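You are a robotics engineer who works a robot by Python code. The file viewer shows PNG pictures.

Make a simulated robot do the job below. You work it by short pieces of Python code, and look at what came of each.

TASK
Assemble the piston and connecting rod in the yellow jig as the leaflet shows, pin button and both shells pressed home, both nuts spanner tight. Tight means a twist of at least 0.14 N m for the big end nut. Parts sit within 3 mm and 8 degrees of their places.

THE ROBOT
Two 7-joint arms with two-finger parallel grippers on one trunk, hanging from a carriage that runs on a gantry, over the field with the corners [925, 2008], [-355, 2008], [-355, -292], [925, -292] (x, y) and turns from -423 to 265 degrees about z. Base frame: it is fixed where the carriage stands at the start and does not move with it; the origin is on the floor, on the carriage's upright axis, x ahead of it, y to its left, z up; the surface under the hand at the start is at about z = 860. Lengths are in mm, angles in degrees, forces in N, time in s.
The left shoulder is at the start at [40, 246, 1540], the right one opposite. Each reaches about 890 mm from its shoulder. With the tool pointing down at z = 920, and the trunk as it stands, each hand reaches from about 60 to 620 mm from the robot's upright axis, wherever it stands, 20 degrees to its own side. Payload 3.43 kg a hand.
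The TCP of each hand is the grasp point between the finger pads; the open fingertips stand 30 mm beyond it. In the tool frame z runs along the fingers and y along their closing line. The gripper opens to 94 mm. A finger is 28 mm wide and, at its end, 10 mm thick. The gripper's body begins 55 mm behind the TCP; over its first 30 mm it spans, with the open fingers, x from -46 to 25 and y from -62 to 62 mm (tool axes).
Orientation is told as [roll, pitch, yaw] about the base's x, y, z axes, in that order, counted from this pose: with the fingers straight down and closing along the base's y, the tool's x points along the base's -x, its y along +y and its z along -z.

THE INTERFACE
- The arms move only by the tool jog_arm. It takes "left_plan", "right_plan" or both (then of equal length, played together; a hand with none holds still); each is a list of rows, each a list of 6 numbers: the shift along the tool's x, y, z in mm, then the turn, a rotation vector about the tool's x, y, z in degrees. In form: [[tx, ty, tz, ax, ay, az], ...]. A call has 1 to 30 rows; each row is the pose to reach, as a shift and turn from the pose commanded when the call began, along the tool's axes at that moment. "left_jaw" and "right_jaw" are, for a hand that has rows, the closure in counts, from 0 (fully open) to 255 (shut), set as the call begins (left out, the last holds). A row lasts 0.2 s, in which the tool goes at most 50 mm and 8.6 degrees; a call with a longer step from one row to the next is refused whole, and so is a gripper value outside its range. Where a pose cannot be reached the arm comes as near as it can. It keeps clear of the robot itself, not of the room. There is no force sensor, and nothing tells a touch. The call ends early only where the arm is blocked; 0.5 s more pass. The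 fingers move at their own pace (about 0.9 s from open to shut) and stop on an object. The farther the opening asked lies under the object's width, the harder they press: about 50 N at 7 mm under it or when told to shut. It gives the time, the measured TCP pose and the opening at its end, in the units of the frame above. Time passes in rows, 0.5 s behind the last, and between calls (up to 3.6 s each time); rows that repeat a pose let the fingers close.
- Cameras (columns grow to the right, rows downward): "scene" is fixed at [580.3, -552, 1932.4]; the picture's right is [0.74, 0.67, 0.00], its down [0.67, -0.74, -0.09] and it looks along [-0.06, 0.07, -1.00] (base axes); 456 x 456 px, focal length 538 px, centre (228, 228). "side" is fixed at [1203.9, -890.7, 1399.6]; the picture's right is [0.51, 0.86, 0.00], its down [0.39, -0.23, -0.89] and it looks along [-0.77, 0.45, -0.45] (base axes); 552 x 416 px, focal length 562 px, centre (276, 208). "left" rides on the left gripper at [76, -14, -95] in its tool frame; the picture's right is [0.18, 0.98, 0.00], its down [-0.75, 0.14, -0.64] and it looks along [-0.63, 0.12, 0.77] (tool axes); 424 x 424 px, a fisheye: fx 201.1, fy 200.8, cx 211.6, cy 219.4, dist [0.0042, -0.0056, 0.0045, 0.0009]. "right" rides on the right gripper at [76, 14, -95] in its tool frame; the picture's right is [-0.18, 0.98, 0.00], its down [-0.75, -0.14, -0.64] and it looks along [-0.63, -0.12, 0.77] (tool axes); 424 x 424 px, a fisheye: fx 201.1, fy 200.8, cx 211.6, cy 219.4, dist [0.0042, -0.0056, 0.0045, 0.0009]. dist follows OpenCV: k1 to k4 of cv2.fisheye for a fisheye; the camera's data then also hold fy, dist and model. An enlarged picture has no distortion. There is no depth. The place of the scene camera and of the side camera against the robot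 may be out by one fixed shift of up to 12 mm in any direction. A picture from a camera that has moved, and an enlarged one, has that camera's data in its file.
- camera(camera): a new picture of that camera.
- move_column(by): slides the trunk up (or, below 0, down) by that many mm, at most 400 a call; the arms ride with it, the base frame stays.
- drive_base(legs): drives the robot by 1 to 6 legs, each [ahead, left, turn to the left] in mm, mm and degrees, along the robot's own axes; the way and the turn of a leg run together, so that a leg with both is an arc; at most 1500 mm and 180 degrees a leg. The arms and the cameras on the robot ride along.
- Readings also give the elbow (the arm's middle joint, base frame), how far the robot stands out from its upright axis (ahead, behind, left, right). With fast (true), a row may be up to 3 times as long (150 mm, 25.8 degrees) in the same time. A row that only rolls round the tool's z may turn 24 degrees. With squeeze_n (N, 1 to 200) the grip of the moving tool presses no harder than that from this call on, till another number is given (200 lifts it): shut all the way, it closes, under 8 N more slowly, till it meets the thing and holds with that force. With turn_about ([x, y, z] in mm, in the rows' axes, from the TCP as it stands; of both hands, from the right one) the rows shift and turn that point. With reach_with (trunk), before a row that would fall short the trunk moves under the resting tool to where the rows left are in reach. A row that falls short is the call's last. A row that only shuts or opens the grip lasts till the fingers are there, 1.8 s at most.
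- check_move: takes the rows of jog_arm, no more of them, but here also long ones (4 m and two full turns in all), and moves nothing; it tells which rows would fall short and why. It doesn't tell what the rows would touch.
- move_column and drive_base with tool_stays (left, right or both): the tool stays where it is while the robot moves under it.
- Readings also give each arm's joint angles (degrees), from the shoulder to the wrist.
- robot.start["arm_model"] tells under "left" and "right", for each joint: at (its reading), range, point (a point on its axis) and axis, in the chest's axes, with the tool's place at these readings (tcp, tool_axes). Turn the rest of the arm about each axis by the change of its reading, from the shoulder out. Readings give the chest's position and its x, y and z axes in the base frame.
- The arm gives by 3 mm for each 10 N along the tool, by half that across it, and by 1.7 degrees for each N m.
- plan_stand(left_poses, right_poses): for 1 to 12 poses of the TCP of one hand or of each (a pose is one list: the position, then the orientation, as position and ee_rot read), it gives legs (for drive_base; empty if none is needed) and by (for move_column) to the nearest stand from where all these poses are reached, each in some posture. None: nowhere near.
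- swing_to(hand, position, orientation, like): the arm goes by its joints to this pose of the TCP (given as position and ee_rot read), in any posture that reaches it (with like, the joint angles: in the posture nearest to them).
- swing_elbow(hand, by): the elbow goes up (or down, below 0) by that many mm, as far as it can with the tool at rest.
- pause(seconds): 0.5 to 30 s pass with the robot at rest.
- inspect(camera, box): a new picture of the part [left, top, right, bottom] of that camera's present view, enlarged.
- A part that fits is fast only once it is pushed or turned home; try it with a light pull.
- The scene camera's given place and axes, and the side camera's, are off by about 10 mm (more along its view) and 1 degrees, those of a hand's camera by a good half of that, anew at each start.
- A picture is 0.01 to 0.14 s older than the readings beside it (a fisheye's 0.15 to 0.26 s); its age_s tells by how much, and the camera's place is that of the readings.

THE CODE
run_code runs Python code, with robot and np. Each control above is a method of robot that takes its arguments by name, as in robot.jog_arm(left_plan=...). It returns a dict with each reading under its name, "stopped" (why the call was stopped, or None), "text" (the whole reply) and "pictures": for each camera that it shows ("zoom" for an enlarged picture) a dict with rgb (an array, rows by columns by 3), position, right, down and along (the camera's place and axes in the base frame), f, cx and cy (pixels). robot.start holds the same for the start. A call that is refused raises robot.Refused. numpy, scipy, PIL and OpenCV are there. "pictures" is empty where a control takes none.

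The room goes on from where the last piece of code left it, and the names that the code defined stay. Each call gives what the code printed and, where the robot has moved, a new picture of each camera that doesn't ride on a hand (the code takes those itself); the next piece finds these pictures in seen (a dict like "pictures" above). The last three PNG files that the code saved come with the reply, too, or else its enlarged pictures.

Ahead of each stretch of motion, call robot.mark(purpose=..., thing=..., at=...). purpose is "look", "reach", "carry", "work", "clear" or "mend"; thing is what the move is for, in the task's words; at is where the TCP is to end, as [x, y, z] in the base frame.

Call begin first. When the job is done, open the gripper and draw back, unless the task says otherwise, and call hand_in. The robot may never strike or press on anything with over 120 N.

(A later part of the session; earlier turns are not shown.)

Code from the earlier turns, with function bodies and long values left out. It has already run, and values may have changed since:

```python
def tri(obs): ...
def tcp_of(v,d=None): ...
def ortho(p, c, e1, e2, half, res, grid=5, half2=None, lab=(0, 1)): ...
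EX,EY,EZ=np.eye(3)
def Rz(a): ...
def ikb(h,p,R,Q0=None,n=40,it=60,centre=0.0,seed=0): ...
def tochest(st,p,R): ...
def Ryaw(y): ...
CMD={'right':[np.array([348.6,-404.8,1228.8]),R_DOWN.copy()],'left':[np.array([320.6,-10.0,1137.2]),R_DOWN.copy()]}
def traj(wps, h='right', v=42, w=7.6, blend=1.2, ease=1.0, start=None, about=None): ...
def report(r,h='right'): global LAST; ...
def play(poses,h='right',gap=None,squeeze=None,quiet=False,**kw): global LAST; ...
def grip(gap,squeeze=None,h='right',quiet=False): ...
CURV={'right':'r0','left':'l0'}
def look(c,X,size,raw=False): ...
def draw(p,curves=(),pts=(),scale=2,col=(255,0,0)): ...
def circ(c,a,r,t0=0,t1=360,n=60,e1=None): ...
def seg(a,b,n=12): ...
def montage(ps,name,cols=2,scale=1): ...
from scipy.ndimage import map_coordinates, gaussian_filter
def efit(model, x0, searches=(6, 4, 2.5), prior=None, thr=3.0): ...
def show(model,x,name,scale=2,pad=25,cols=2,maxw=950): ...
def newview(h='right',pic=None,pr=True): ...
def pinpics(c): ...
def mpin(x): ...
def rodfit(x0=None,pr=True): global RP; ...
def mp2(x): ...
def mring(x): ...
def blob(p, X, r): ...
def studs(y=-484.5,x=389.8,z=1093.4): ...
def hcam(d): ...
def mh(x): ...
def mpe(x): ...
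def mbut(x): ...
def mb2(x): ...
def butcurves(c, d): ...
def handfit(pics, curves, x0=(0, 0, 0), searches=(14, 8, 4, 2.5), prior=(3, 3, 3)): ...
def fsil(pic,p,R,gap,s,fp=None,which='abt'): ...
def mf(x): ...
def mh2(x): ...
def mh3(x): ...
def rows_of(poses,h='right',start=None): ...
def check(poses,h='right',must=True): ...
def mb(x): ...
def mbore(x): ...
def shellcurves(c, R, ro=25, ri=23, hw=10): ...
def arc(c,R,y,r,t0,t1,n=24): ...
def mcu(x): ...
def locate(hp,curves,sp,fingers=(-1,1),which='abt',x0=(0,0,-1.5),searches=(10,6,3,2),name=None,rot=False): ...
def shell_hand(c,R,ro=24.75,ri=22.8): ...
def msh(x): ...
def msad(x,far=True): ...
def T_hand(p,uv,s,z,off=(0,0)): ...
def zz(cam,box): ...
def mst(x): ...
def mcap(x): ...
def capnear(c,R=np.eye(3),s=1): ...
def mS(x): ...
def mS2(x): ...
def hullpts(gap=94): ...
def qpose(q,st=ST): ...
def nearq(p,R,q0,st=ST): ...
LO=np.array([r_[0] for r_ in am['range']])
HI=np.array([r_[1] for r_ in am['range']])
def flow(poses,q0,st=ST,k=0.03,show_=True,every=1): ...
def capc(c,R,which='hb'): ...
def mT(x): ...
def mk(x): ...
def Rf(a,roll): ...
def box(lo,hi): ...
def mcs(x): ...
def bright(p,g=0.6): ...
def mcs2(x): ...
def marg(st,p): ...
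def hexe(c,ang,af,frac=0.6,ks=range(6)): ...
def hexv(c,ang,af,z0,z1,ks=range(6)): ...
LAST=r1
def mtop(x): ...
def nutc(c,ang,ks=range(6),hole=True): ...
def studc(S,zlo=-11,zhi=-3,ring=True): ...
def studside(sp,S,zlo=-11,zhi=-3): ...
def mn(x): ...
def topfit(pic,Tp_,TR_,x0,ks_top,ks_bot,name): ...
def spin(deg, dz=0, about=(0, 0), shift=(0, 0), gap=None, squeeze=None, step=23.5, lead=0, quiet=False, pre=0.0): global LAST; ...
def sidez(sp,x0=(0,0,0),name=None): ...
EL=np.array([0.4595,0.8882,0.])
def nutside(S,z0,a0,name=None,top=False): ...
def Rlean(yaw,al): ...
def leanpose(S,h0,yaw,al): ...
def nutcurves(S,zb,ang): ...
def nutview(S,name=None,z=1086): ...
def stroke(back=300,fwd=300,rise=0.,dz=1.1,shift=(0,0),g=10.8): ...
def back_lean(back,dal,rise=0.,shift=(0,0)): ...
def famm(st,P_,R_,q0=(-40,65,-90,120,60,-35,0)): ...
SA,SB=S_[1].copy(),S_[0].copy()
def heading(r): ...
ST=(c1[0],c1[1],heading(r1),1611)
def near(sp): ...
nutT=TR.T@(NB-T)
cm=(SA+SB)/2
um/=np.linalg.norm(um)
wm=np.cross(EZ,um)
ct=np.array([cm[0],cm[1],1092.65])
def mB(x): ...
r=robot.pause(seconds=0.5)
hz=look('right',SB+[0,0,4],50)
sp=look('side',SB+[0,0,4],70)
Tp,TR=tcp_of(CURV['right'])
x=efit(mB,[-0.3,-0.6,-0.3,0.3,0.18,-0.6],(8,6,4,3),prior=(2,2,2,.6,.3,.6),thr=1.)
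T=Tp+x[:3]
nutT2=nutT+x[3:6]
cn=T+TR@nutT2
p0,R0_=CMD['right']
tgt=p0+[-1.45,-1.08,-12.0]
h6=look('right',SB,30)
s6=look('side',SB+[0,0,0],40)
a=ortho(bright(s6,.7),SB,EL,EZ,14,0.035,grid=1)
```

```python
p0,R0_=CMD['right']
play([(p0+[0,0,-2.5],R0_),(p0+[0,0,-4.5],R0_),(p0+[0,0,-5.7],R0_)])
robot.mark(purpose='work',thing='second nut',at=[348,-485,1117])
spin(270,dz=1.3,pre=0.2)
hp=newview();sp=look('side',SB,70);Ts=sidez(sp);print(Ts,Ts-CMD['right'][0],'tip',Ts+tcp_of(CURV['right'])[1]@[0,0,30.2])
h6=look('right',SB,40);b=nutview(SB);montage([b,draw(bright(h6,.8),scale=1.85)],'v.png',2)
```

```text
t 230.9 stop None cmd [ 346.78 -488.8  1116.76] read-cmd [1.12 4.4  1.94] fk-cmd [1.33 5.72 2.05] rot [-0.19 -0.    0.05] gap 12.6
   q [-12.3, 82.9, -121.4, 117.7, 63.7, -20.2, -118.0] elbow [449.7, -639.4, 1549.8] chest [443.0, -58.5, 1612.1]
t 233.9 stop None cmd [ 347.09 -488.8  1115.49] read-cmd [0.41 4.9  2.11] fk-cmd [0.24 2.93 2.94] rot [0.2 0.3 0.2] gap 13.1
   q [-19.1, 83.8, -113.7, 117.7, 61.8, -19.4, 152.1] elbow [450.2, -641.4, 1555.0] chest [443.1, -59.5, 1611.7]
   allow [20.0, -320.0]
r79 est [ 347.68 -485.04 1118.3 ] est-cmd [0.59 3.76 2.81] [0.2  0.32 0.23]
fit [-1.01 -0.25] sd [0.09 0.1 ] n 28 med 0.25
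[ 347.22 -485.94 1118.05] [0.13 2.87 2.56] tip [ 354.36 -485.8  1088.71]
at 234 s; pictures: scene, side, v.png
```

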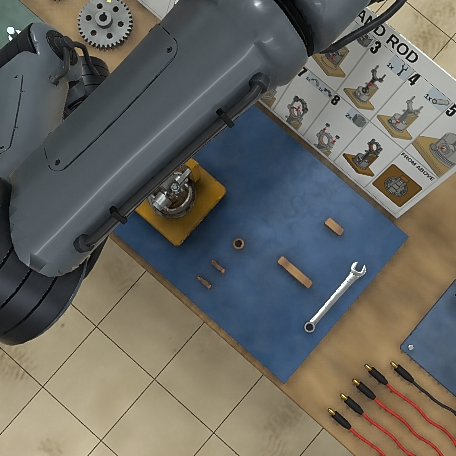

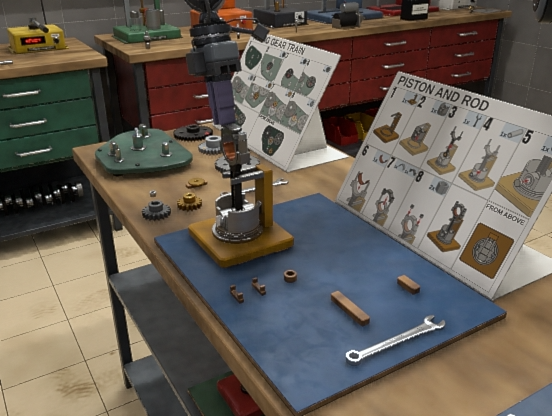

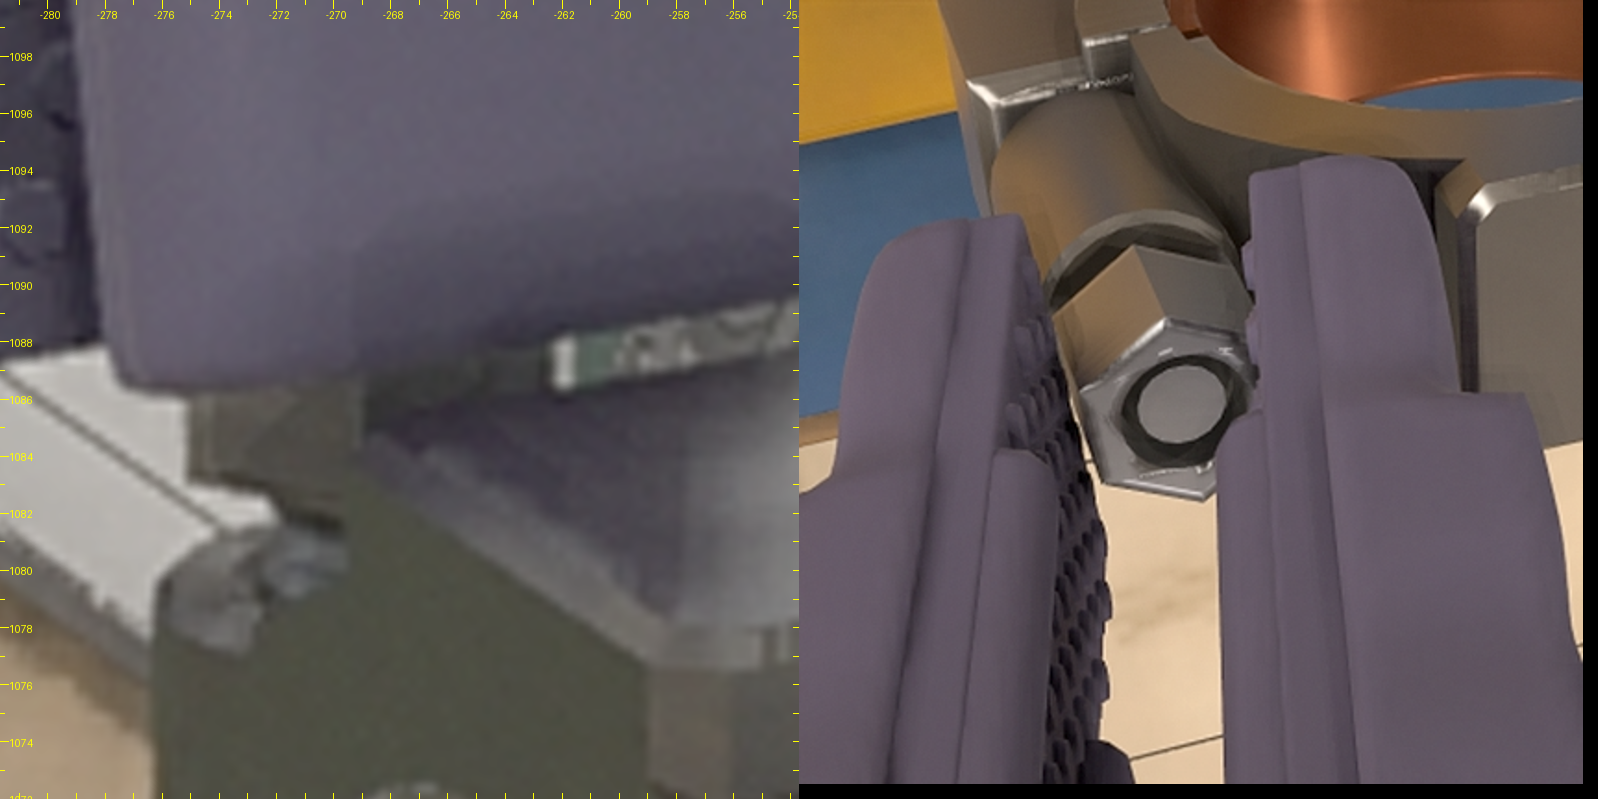

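```python
SB2=SB+[-0.3,-0.3,0]
stroke(rise=1.0,dz=1.05,shift=(0.2,0))
hp=newview();sp=look('side',SB,70);Ts=sidez(sp);print(Ts,Ts-CMD['right'][0],'tip',Ts+tcp_of(CURV['right'])[1]@[0,0,30.2])
a=b;b=nutview(SB);h6=look('right',SB,40);montage([a,b,draw(bright(h6,.8),scale=1.85)],'v.png',3,0.8)
```

```text
t 243.3 stop None cmd [ 347.3  -488.8  1115.49] read-cmd [0.8  4.   3.91] fk-cmd [1.9  4.33 3.33] rot [ 0.1  0.2 -0.2] gap 12.8
   q [-17.5, 83.5, -115.5, 117.8, 62.5, -19.7, 152.3] elbow [450.2, -639.3, 1553.0] chest [443.9, -59.1, 1611.9]
   allow [20.0, -320.0]
gap at start 12.7
r80 est [ 348.34 -484.69 1119.  ] est-cmd [1.05 4.11 3.51] [ 0.1   0.17 -0.28]
fit [-1.2  -0.33] sd [0.1  0.11] n 26 med 0.38
[ 347.79 -485.75 1118.67] [0.49 3.05 3.18] tip [ 355.01 -485.74 1089.35]
at 243 s; pictures: scene, side, v.png
```

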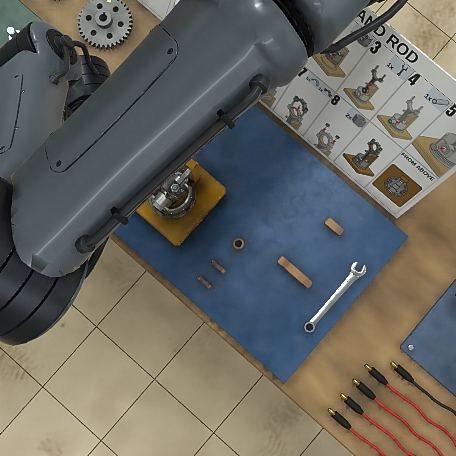

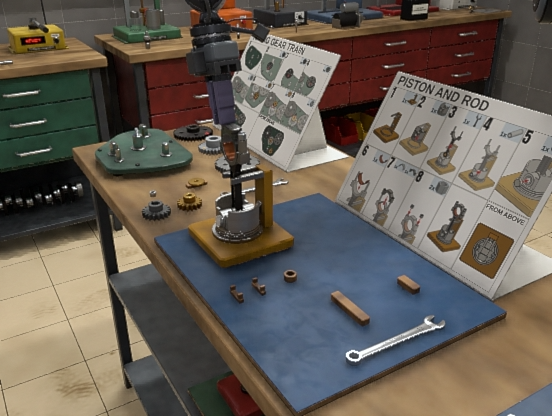

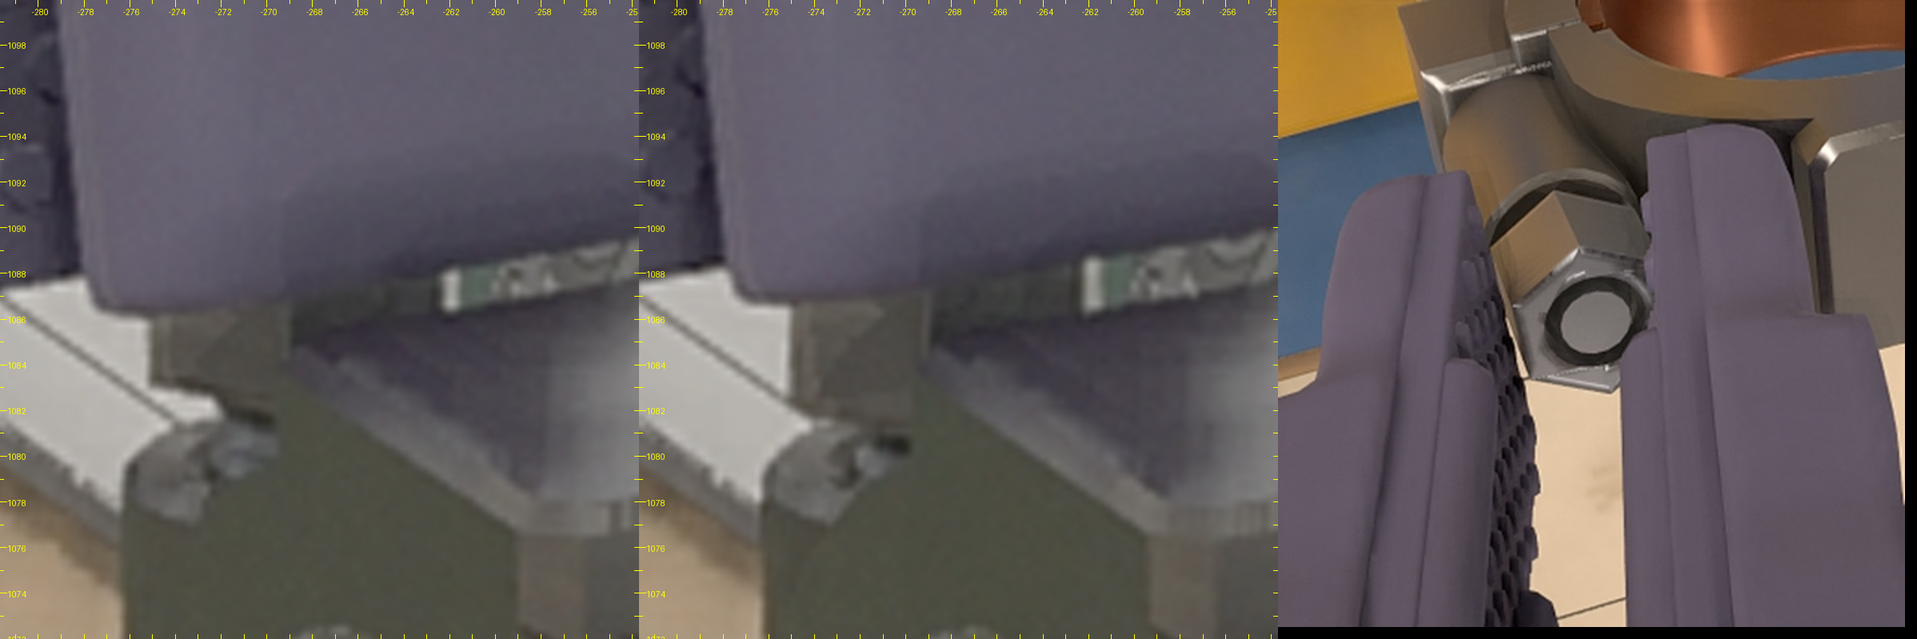

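```python
stroke(rise=0.3,dz=1.05,shift=(0.0,0))
hp=newview();sp=look('side',SB,70);Ts=sidez(sp);print(Ts,Ts-CMD['right'][0],'tip',Ts+tcp_of(CURV['right'])[1]@[0,0,30.2])
a=b;b=nutview(SB);h6=look('right',SB,40);montage([a,b,draw(bright(h6,.8),scale=1.85)],'v.png',3,0.8)
```

```text
t 251.5 stop None cmd [ 347.48 -488.8  1114.76] read-cmd [1.12 5.4  2.84] fk-cmd [2.   4.65 3.46] rot [ 0.1  0.2 -0.3] gap 13.0
   q [-22.5, 83.7, -109.9, 117.9, 61.7, -19.7, 152.0] elbow [444.8, -636.8, 1554.3] chest [443.9, -59.0, 1612.0]
   allow [20.0, -320.0]
gap at start 13.1
r81 est [ 348.65 -484.38 1118.15] est-cmd [1.17 4.42 3.39] [ 0.03  0.23 -0.28]
fit [-1.08 -0.74] sd [0.09 0.09] n 31 med 0.28
[ 348.15 -485.34 1117.41] [0.68 3.47 2.65] tip [ 355.34 -485.36 1088.08]
at 252 s; pictures: scene, side, v.png
```

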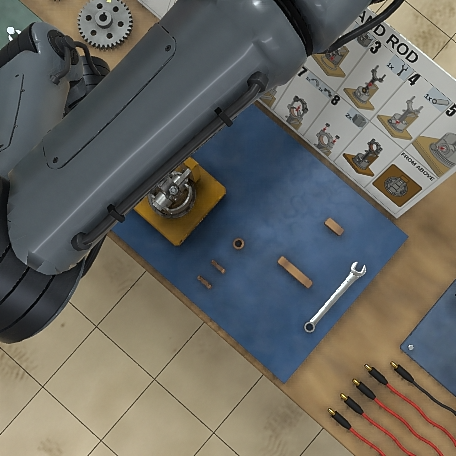

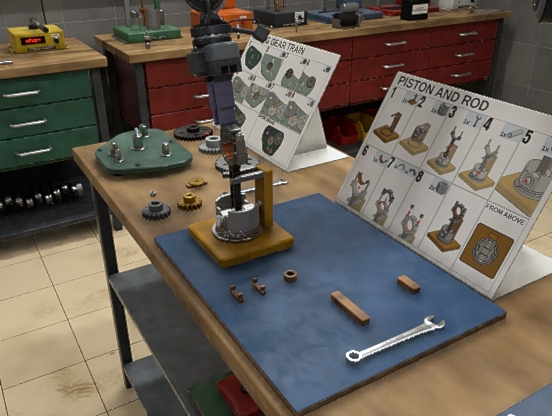

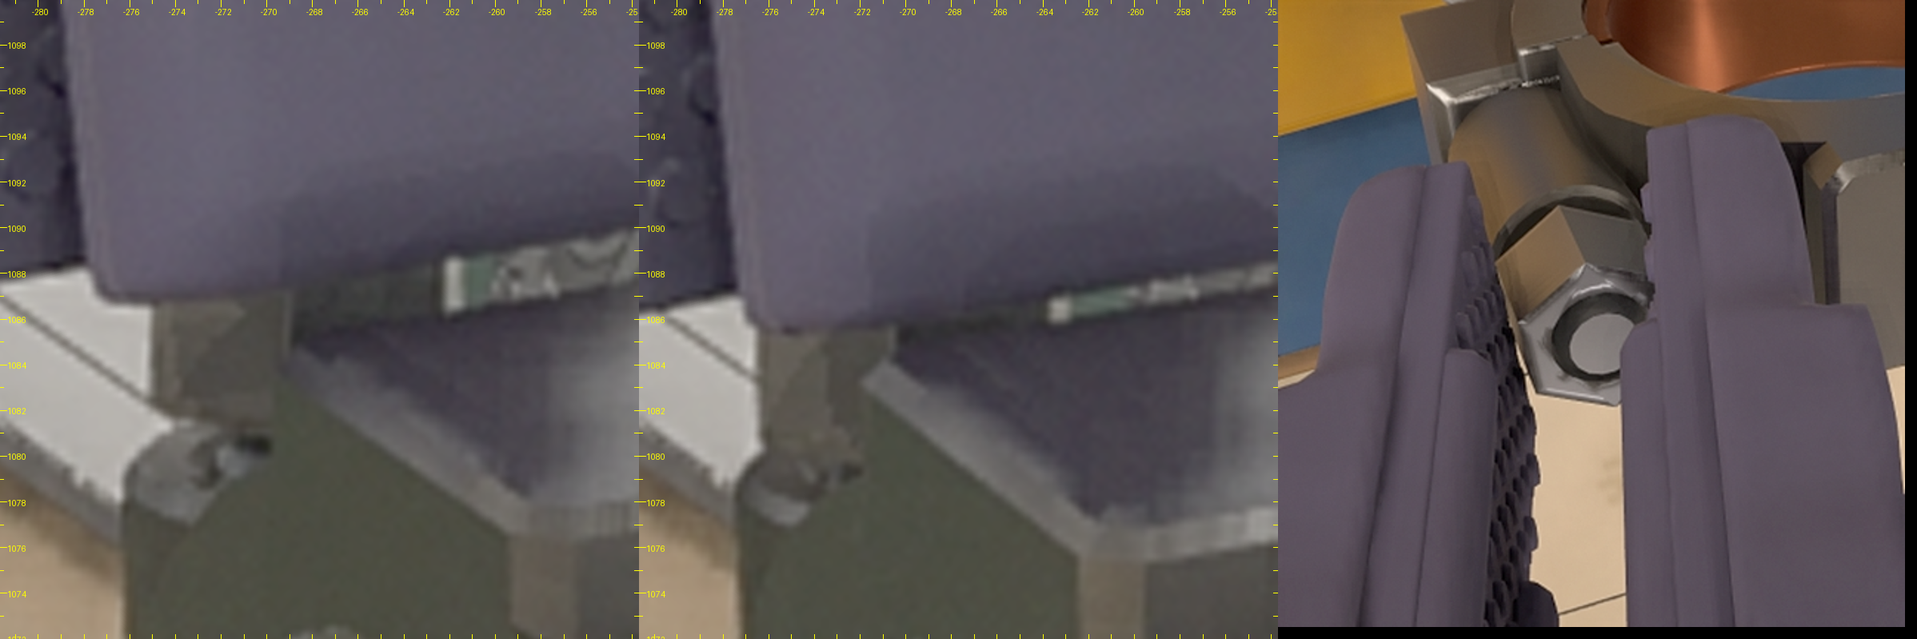

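```python
a_=look('side',(388.6,-486,1060),130);b_=look('side',(388.6,-486,930),150);c_=look('scene',(410,-486,1060),110);hz=look('right',SB-[-20,0,20],130)
montage([draw(a_,[],[SA,SB],1.6),draw(b_,[circ([389.5,-487.15,898.5],EZ,47)],[],1.6),draw(c_,[],[SA],1.6),draw(hz,[],[],1.6)],'v.png',2)
try:
    X=SA+[0,-2,0];u1=blob(a_,X,2.9);u2=blob(c_,X,2.9);print(tri([(a_,u1),(c_,u2)]))
except Exception as e: print(e)
```

```text
(array([ 421.89, -490.95, 1093.44]), [0.21782108935407568, 0.21782108935411185])
at 252 s; pictures: v.png
```

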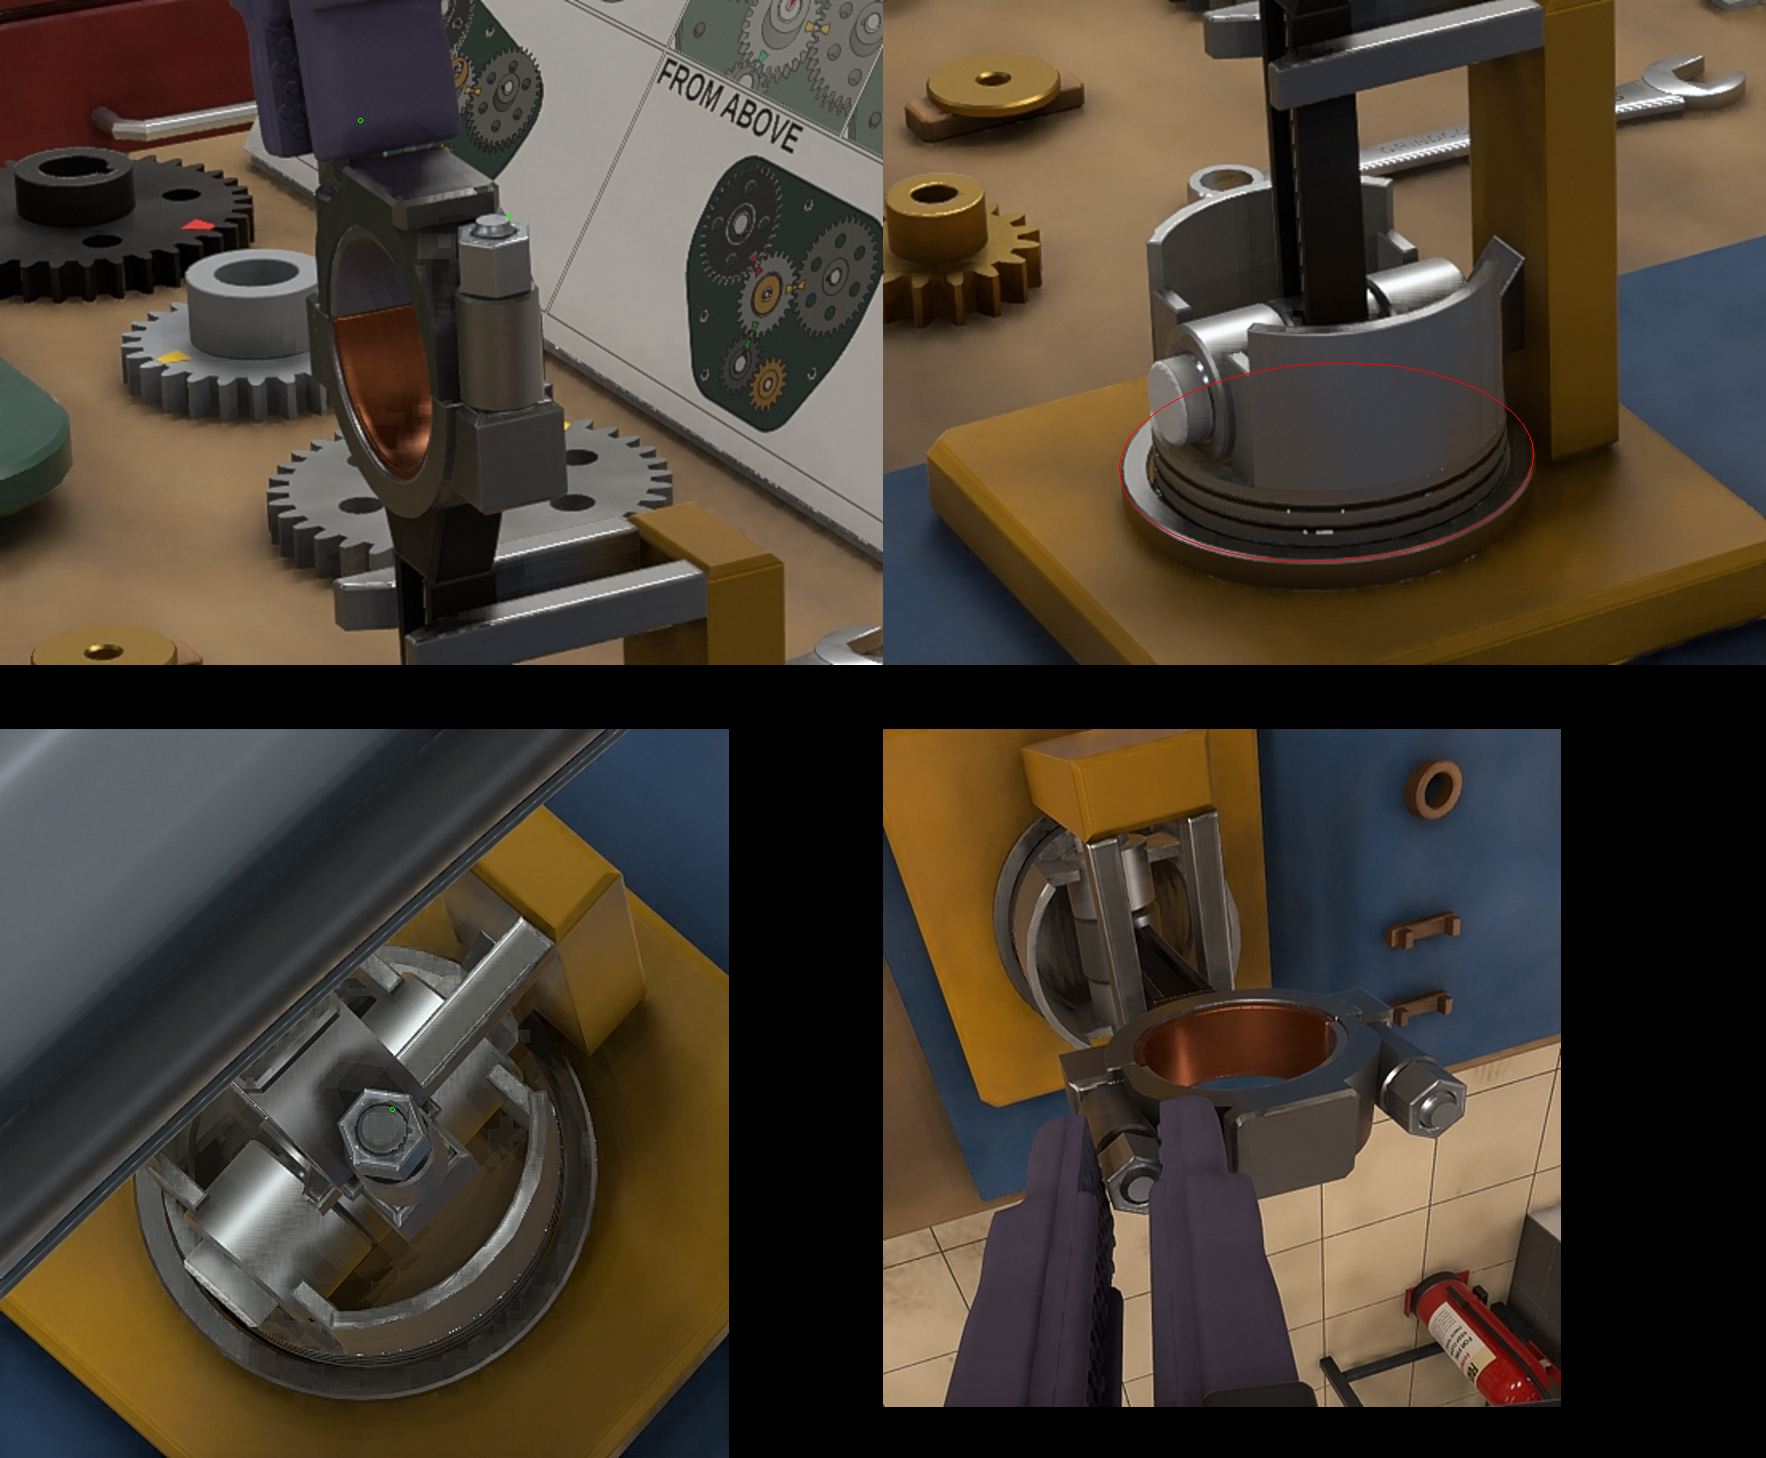

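```python
grip(19.5,quiet=True);back_lean(300,-3,rise=0.5,shift=(0.1,-1.0));grip(10.8,quiet=True);print(LAST['right_finger_gap']);spin(300,dz=1.05)
hp=newview();sp=look('side',SB,70);Ts=sidez(sp);print(Ts,Ts-CMD['right'][0],'tip',Ts+tcp_of(CURV['right'])[1]@[0,0,30.2])
a=b;b=nutview(SB);h6=look('right',SB,40);montage([a,b,draw(bright(h6,.8),scale=1.85)],'v.png',3,0.8)
def studA(X):
    a_=look('side',X,50);c_=look('scene',X,50);T_,e=tri([(a_,blob(a_,X,2.9)),(c_,blob(c_,X,2.9))]);print('stud',T_,'%.2f'%e[0]);return T_
SAc=studA(np.array([421.9,-490,1093.4]))
```

```text
12.6
t 259.9 stop None cmd [ 346.36 -489.8  1113.84] read-cmd [0.64 3.5  2.36] fk-cmd [1.97 3.12 2.51] rot [-0.2  0.2 -0.2] gap 13.4
   q [-25.4, 81.3, -108.5, 115.1, 66.1, -17.9, 151.2] elbow [434.9, -634.1, 1543.5] chest [444.0, -59.7, 1613.5]
   allow [20.0, -320.0]
r82 est [ 347.29 -486.29 1116.19] est-cmd [0.93 3.51 2.35] [-0.14  0.15 -0.22]
fit [-0.68  0.4 ] sd [0.11 0.12] n 25 med 0.38
[ 346.98 -486.9  1116.59] [0.62 2.91 2.75] tip [ 355.73 -487.   1087.69]
stud [ 421.58 -488.62 1093.46] 0.20
at 260 s; pictures: scene, side, v.png
```

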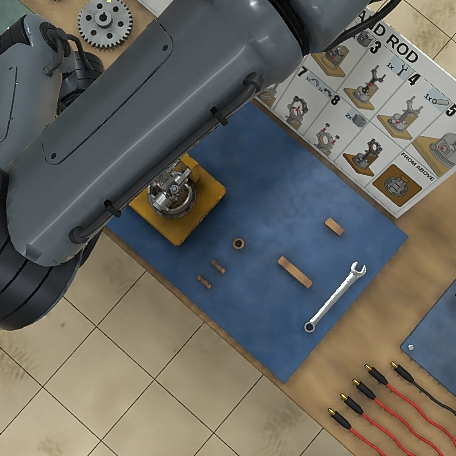

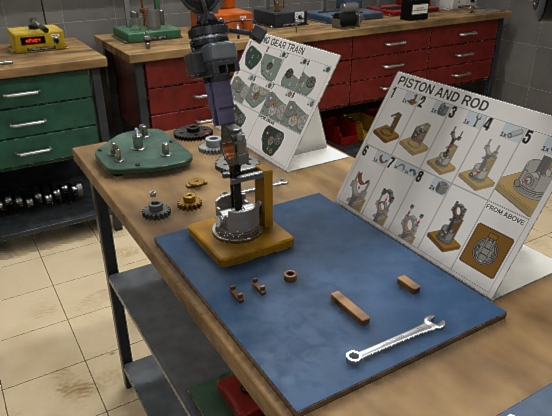

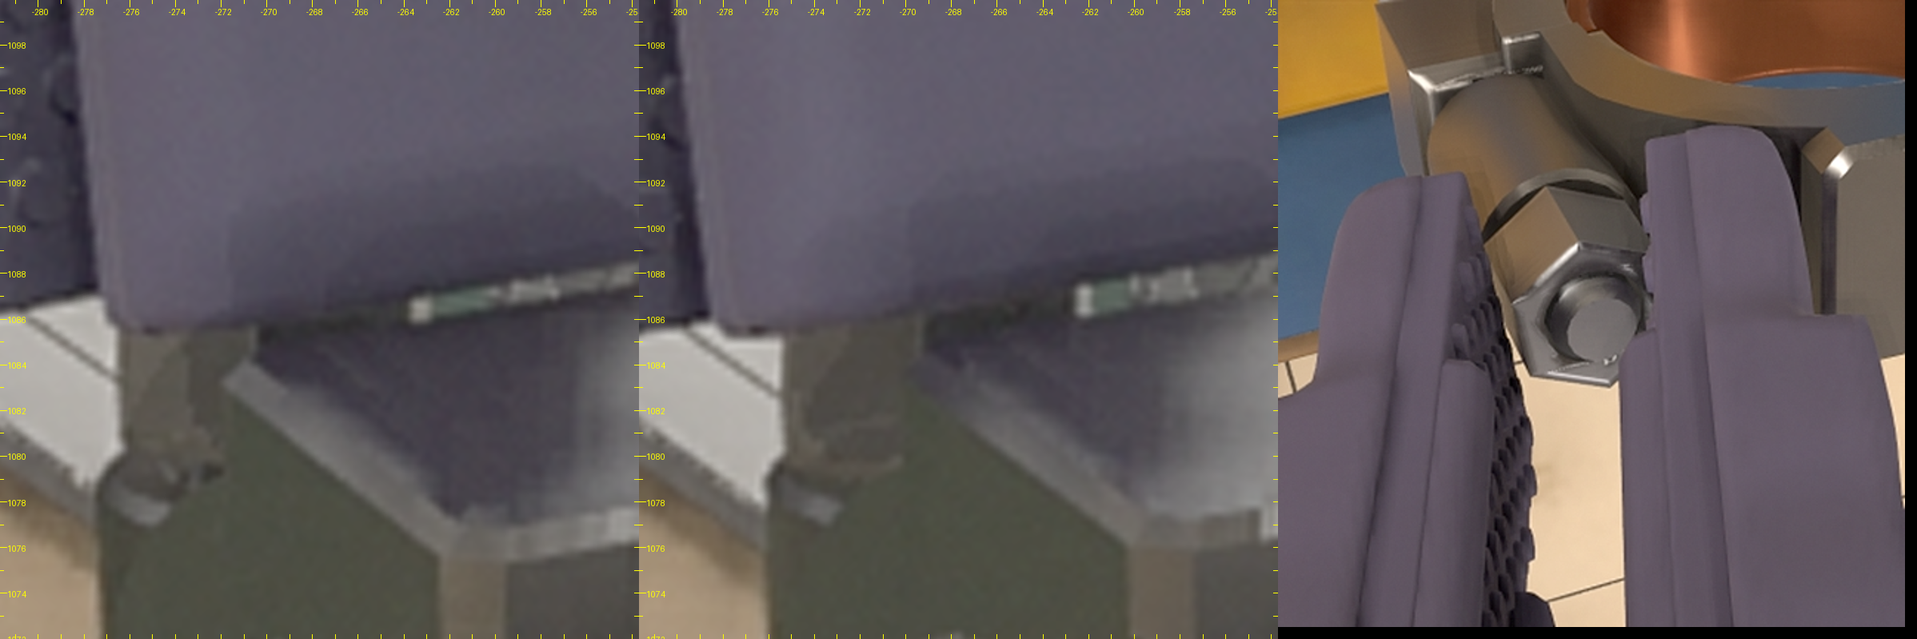

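```python
stroke(back=240,fwd=225,rise=0.4,dz=0.75,shift=(0.0,0))
hp=newview();sp=look('side',SB,70)
a=b;b=nutview(SB);h6=look('right',SB,40);montage([a,b,draw(bright(h6,.8),scale=1.85)],'v.png',3,0.8)
SAc=studA(SAc)
wS=look('scene',(761,-362,875),50);wD=look('side',(761,-362,875),50);wS0=look('scene',(761,-425,875),190);wD0=look('side',(761,-425,875),150)
montage([ortho(wS,(760.5,-358,875.5),EX,EY,22,0.05,grid=1),ortho(wD,(760.5,-358,875.5),EX,EY,22,0.05,grid=1)],'sp.png',2)
```

```text
t 267.4 stop None cmd [ 346.46 -489.8  1113.5 ] read-cmd [1.04 3.7  2.5 ] fk-cmd [0.5  3.88 2.51] rot [-0.05  0.35 -0.1 ] gap 13.0
   q [-24.2, 81.6, -109.9, 115.4, 66.1, -17.9, 136.3] elbow [440.8, -632.6, 1545.0] chest [442.8, -58.6, 1611.6]
   allow [30.0, -310.0]
gap at start 14.0
r83 est [ 347.2  -485.99 1116.36] est-cmd [0.74 3.81 2.86] [-0.03  0.36 -0.12]
stud [ 423.94 -487.67 1096.92] 1.50
at 267 s; pictures: scene, side, v.png, sp.png
```

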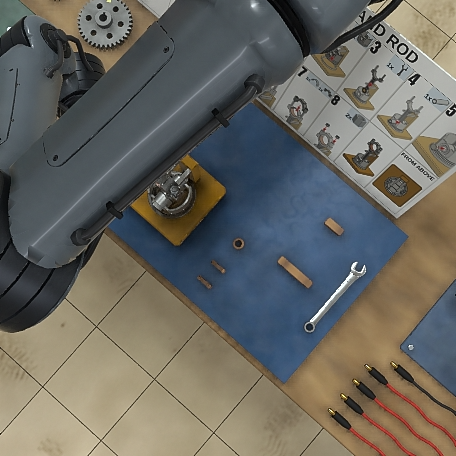

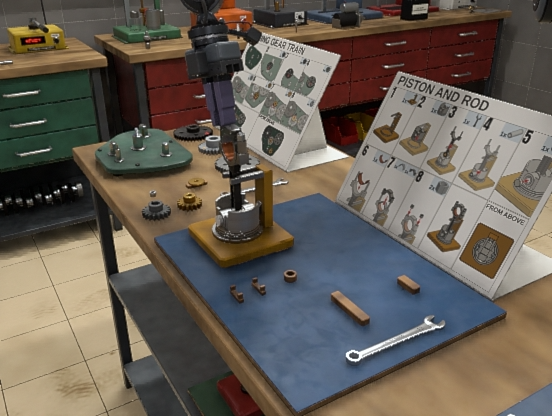

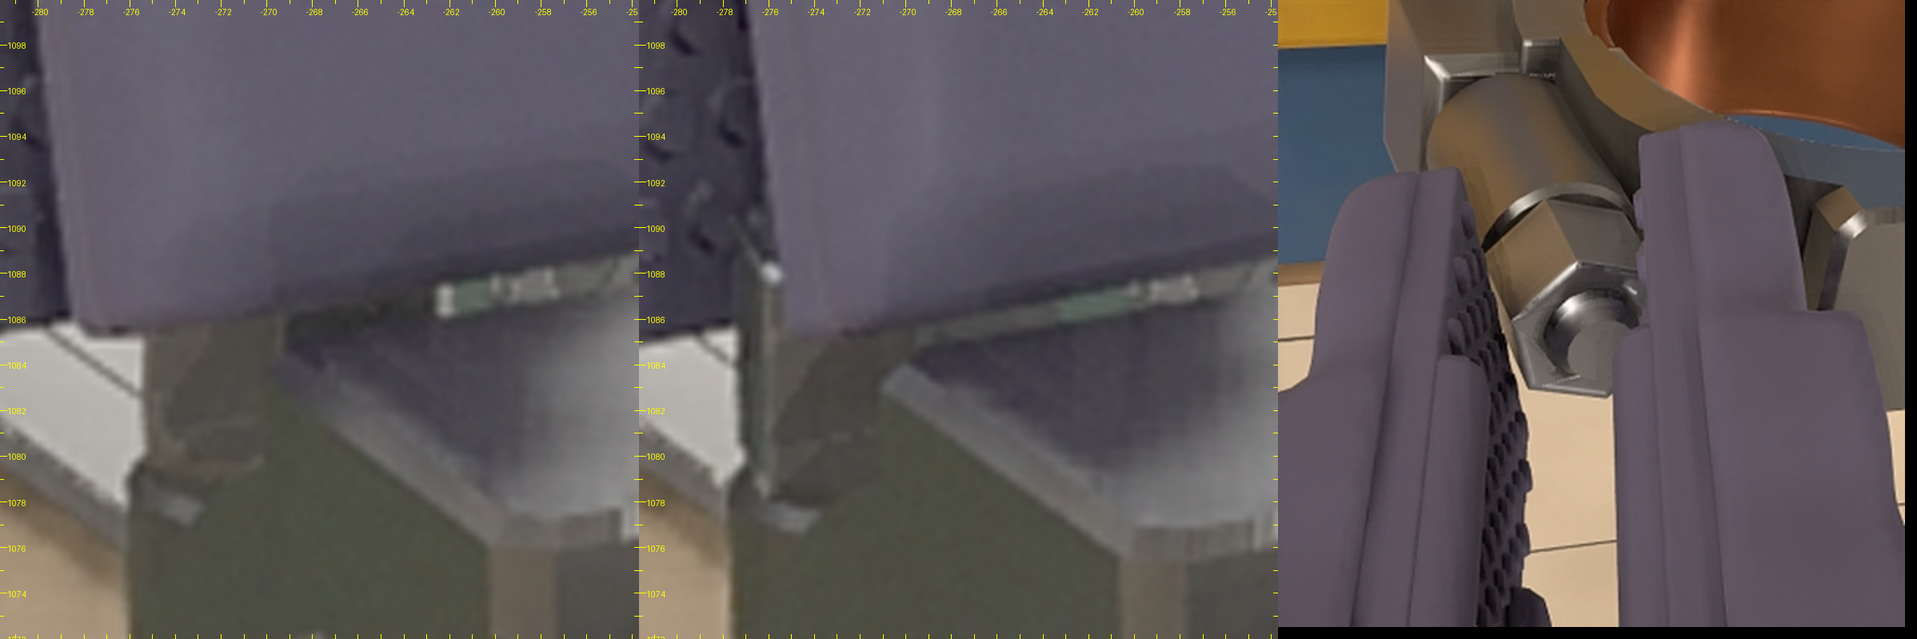

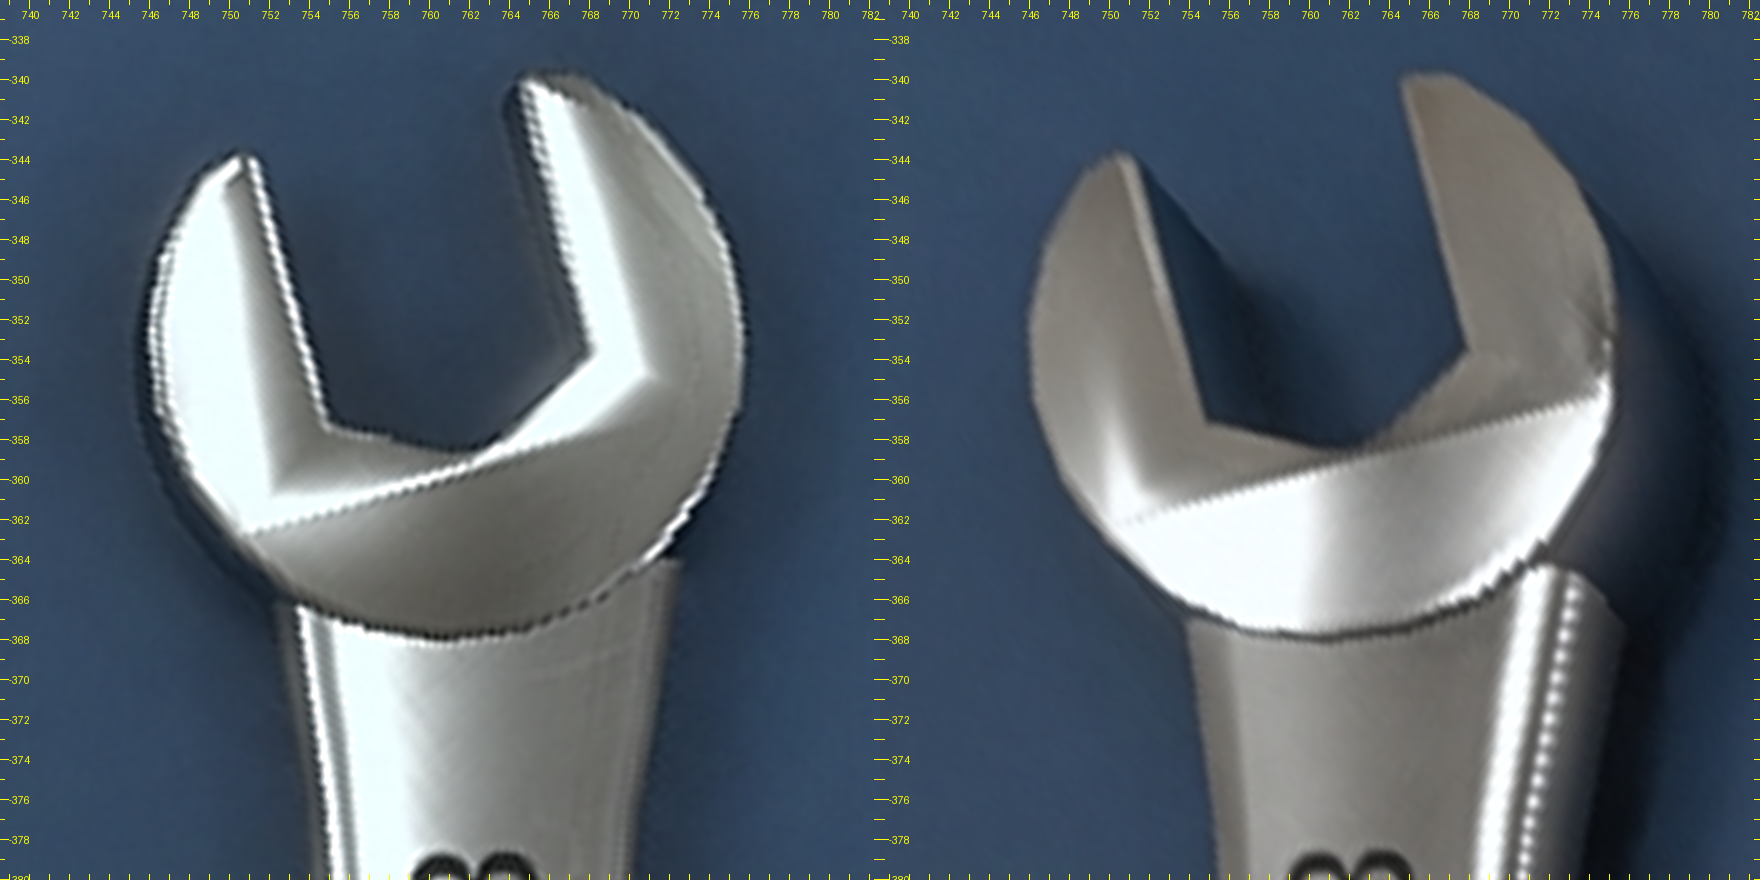

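```python
def mshaft(x):
    o=[]
    for y0,y1,wd in((-480,-450,x[2]),(-440,-410,x[3]),(-405,-390,x[4])):
        for s in(-1,1):
            P=lambda y:[x[0]+(y+425)*x[1]/100+s*wd/2,y,873.8]
            o.append((wS0,seg(P(y0),P(y1),16)))
    return o
ims=[ortho(wS0,(761.6,y_,874),EX,EY,14,0.06,half2=30,grid=1) for y_ in(-470,-410)]+[ortho(wD0,(761.6,y_,875.2),EX,EY,14,0.06,half2=30,grid=1) for y_ in(-470,-410)]
montage(ims,'sp.png',4)
def j7range(st,P_,yaw,lab=''):
    rng=np.random.default_rng(1);Q0=np.array([0,65,-90,105,20,-35,0])+rng.normal(0,1,(60,7))*[35,15,35,15,35,15,0]
    Q,m,P=ikb('right',*tochest(st,np.array(P_,float),Ryaw(60)),Q0=Q0,centre=0.0)
    mm=np.minimum(Q-LO,HI-Q)[:,:6].min(1);ok=(mm>3)&(Q[:,0]<75)&(Q[:,2]<0);j=Q[ok,6]-(yaw-60);i=mm[ok].argmax()
    print(lab,np.round(P_),'yaw',yaw,'j7 from %.0f to %.0f, at best margin (%.0f): %.0f'%(j.min(),j.max(),mm[ok][i],j[i]),np.round(Q[ok][i,:6]))
j7range(ST,(761.6,-424,901.5),269.4,'pick');j7range(ST,(761.6,-424,901.5),-90.6,'put')
for h_ in(254,230,180,120,70): j7range(ST,SB*[1,1,0]+Rz(h_)@[72,0,1117],h_,'B')
for h_ in(78,0,-60,-90,-120): j7range(ST,SA*[1,1,0]+Rz(h_)@[72,0,1117],h_,'A')
```

```text
pick [ 762. -424.  902.] yaw 269.4 j7 from -204 to -149, at best margin (51): -164 [ 36.  46. -96.  70. -33. -18.]
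put [ 762. -424.  902.] yaw -90.6 j7 from 156 to 211, at best margin (51): 196 [ 36.  46. -96.  70. -33. -18.]
B [ 335. -554. 1117.] yaw 254 j7 from -180 to -174, at best margin (28): -176 [-35.  96. -89. 116.  35. -17.]
B [ 309. -540. 1117.] yaw 230 j7 from -156 to -154, at best margin (29): -155 [-36.  92. -92. 115.  40. -18.]
B [ 283. -485. 1117.] yaw 180 j7 from -114 to -111, at best margin (26): -112 [ -16.   85. -119.  118.   50.  -24.]
B [ 319. -423. 1117.] yaw 120 j7 from -63 to -58, at best margin (18): -59 [  -3.   80. -129.  126.   53.  -35.]
B [ 380. -417. 1117.] yaw 70 j7 from -5 to -3, at best margin (12): -3 [  14.   86. -132.  132.   38.  -40.]
A [ 437. -417. 1117.] yaw 78 j7 from -1 to -0, at best margin (9): -0 [-48.  90. -55. 135.  18. -43.]
A [ 494. -487. 1117.] yaw 0 j7 from 85 to 95, at best margin (14): 88 [  49.  102. -130.  130.  -11.  -31.]
A [ 458. -550. 1117.] yaw -60 j7 from 132 to 153, at best margin (21): 152 [-39. 105. -64. 123.  14. -20.]
A [ 422. -559. 1117.] yaw -90 j7 from 162 to 179, at best margin (24): 178 [-41. 103. -69. 120.  22. -18.]
A [ 386. -550. 1117.] yaw -120 j7 from 193 to 204, at best margin (24): 203 [-41. 100. -75. 120.  28. -19.]
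at 267 s; pictures: sp.png
```

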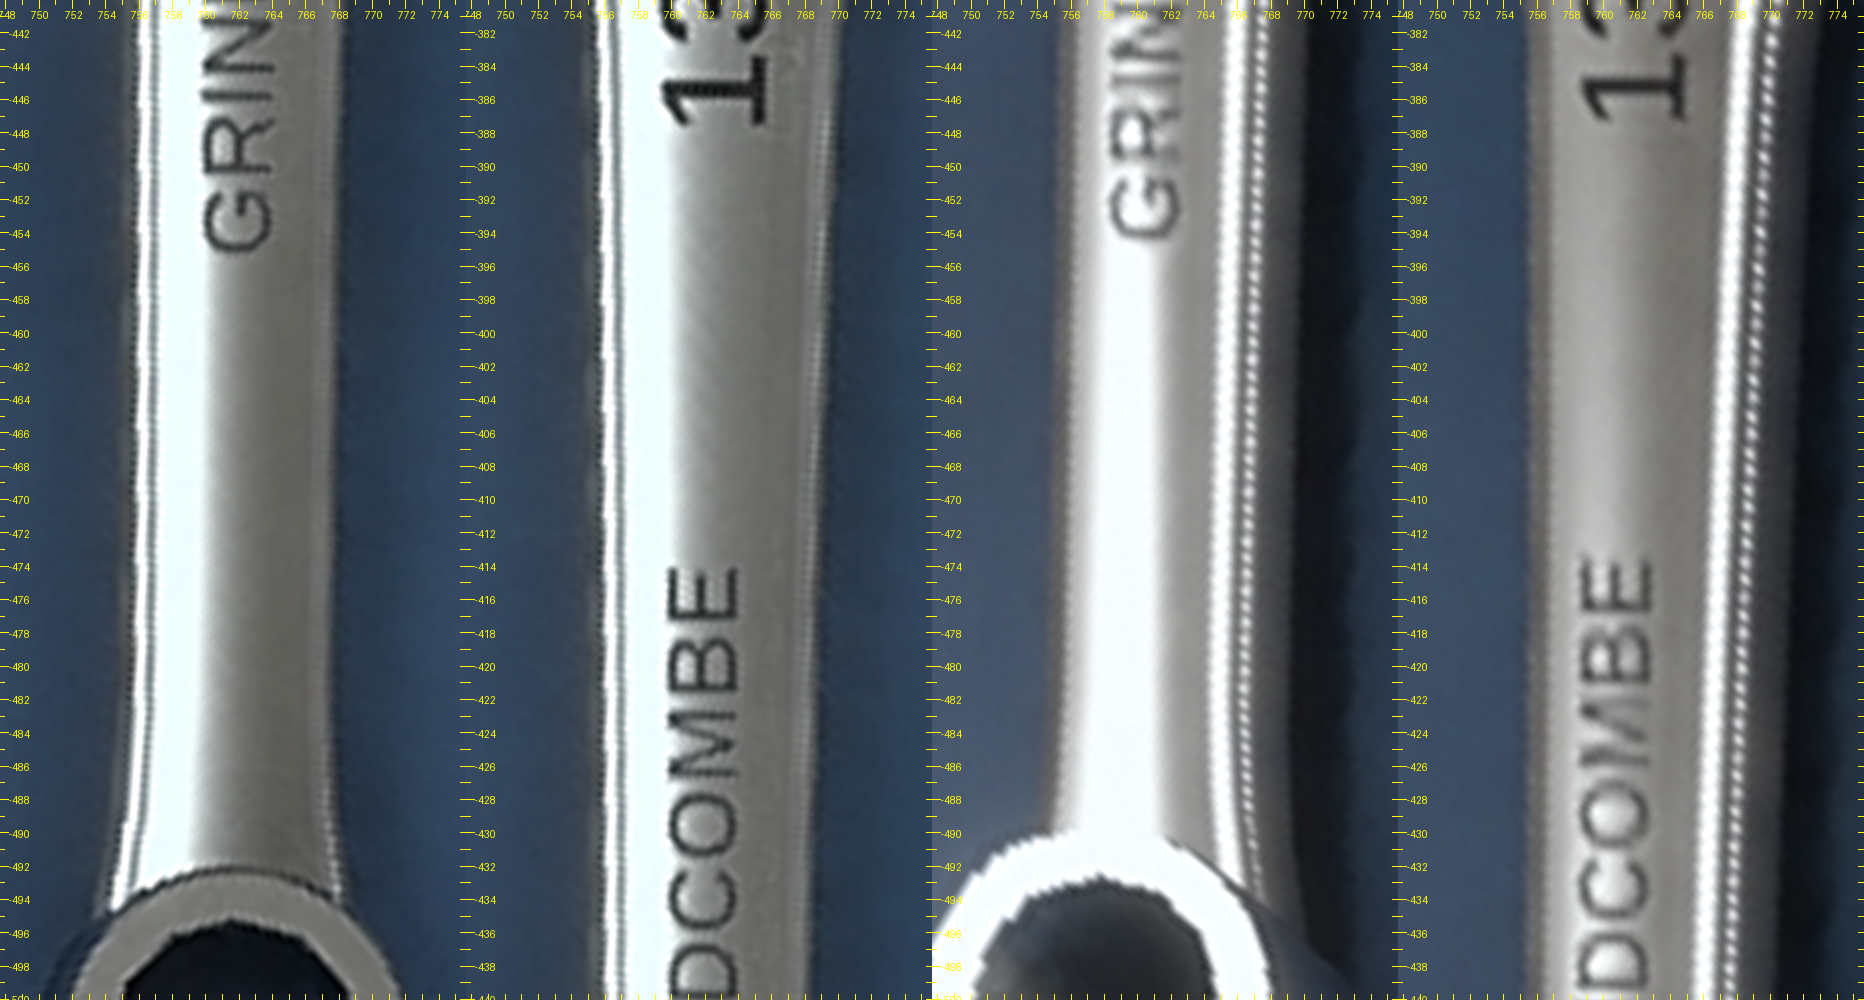

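```python
spin(29,dz=0.1)
hp=newview();b=nutview(SB)
p0,R0_=CMD['right'];y0=-104.
Rw=Ryaw(269.4);Pw=np.array([761.9,-409.5,901.6]);pe=Pw+[0,0,14]-[0.6,3.6,1.2]
wp=[(p0-R0_[:,2]*13,R0_,13),(p0+[0,0,27],Rlean(y0+20,-14),26,18),(np.array([450,-475,1142.]),Rlean(y0+120,-4),40,20),(np.array([600,-445,1060.]),Ryaw(y0+240),40,20),(np.array([745,-416,960.]),Ryaw(y0+355),40,20),(pe+[0,0,16],Rw,26,14),(pe+[0,0,3],Rw,10),(pe,Rw,2)]
tr=traj(wp);print(len(tr));_=flow(tr,LAST['right_joint angles'],st=ST,every=2);check(tr)
```

```text
t 268.3 stop None cmd [ 346.49 -489.8  1113.41] read-cmd [0.61 3.7  2.99] fk-cmd [-0.23  4.12  3.15] rot [-0.    0.23 -0.27] gap 12.9
   q [-25.8, 81.5, -108.4, 115.3, 66.3, -17.6, 165.2] elbow [439.8, -636.9, 1542.8] chest [442.8, -58.6, 1611.6]
   allow [0.0, -340.0]
r84 est [ 346.68 -485.89 1116.53] est-cmd [0.19 3.91 3.12] [-0.01  0.16 -0.22]
25
[ 344 -490 1130] [ -27   84 -109  117   66  -17  158] dq 7 err 0.0 tips z 1085 y -468 body 1164
[ 370 -486 1141] [ -24   91 -106  124   55  -18  124] dq 17 err 0.0 tips z 1099 y -445 body 1181
[ 410 -481 1141] [-20  97 -98 130  39 -23  92] dq 16 err 0.0 tips z 1105 y -420 body 1188
[ 451 -475 1140] [-16 100 -89 134  23 -31  62] dq 15 err 0.0 tips z 1108 y -414 body 1192
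[ 499 -465 1115] [-11  97 -79 131   4 -33  34] dq 14 err 0.0 tips z 1083 y -419 body 1167
[ 547 -456 1089] [ -5  91 -71 126 -15 -34   5] dq 15 err 0.0 tips z 1057 y -437 body 1142
[ 595 -446 1062] [  2  82 -68 120 -30 -35 -27] dq 17 err 0.0 tips z 1032 y -396 body 1117
[ 644 -436 1030] [ 10  73 -69 111 -38 -34 -65] dq 19 err 0.0 tips z 999 y -376 body 1085
[ 693 -426  996] [  19   64  -73  100  -41  -31 -104] dq 20 err 0.0 tips z 966 y -369 body 1051
[ 741 -417  962] [  28   56  -81   87  -41  -27 -142] dq 19 err 0.0 tips z 932 y -382 body 1017
[ 761 -413  926] [  33   49  -88   76  -38  -23 -164] dq 7 err 0.0 tips z 895 y -398 body 981
[ 761 -413  915] [  33   48  -90   74  -36  -21 -165] dq 1 err 0.0 tips z 885 y -398 body 970
[ 761 -413  914] [  34   48  -90   73  -36  -21 -164] dq 1 err 0.0 tips z 884 y -398 body 969
every row is in reach
at 268 s; pictures: scene, side, 807_zoom.png
```

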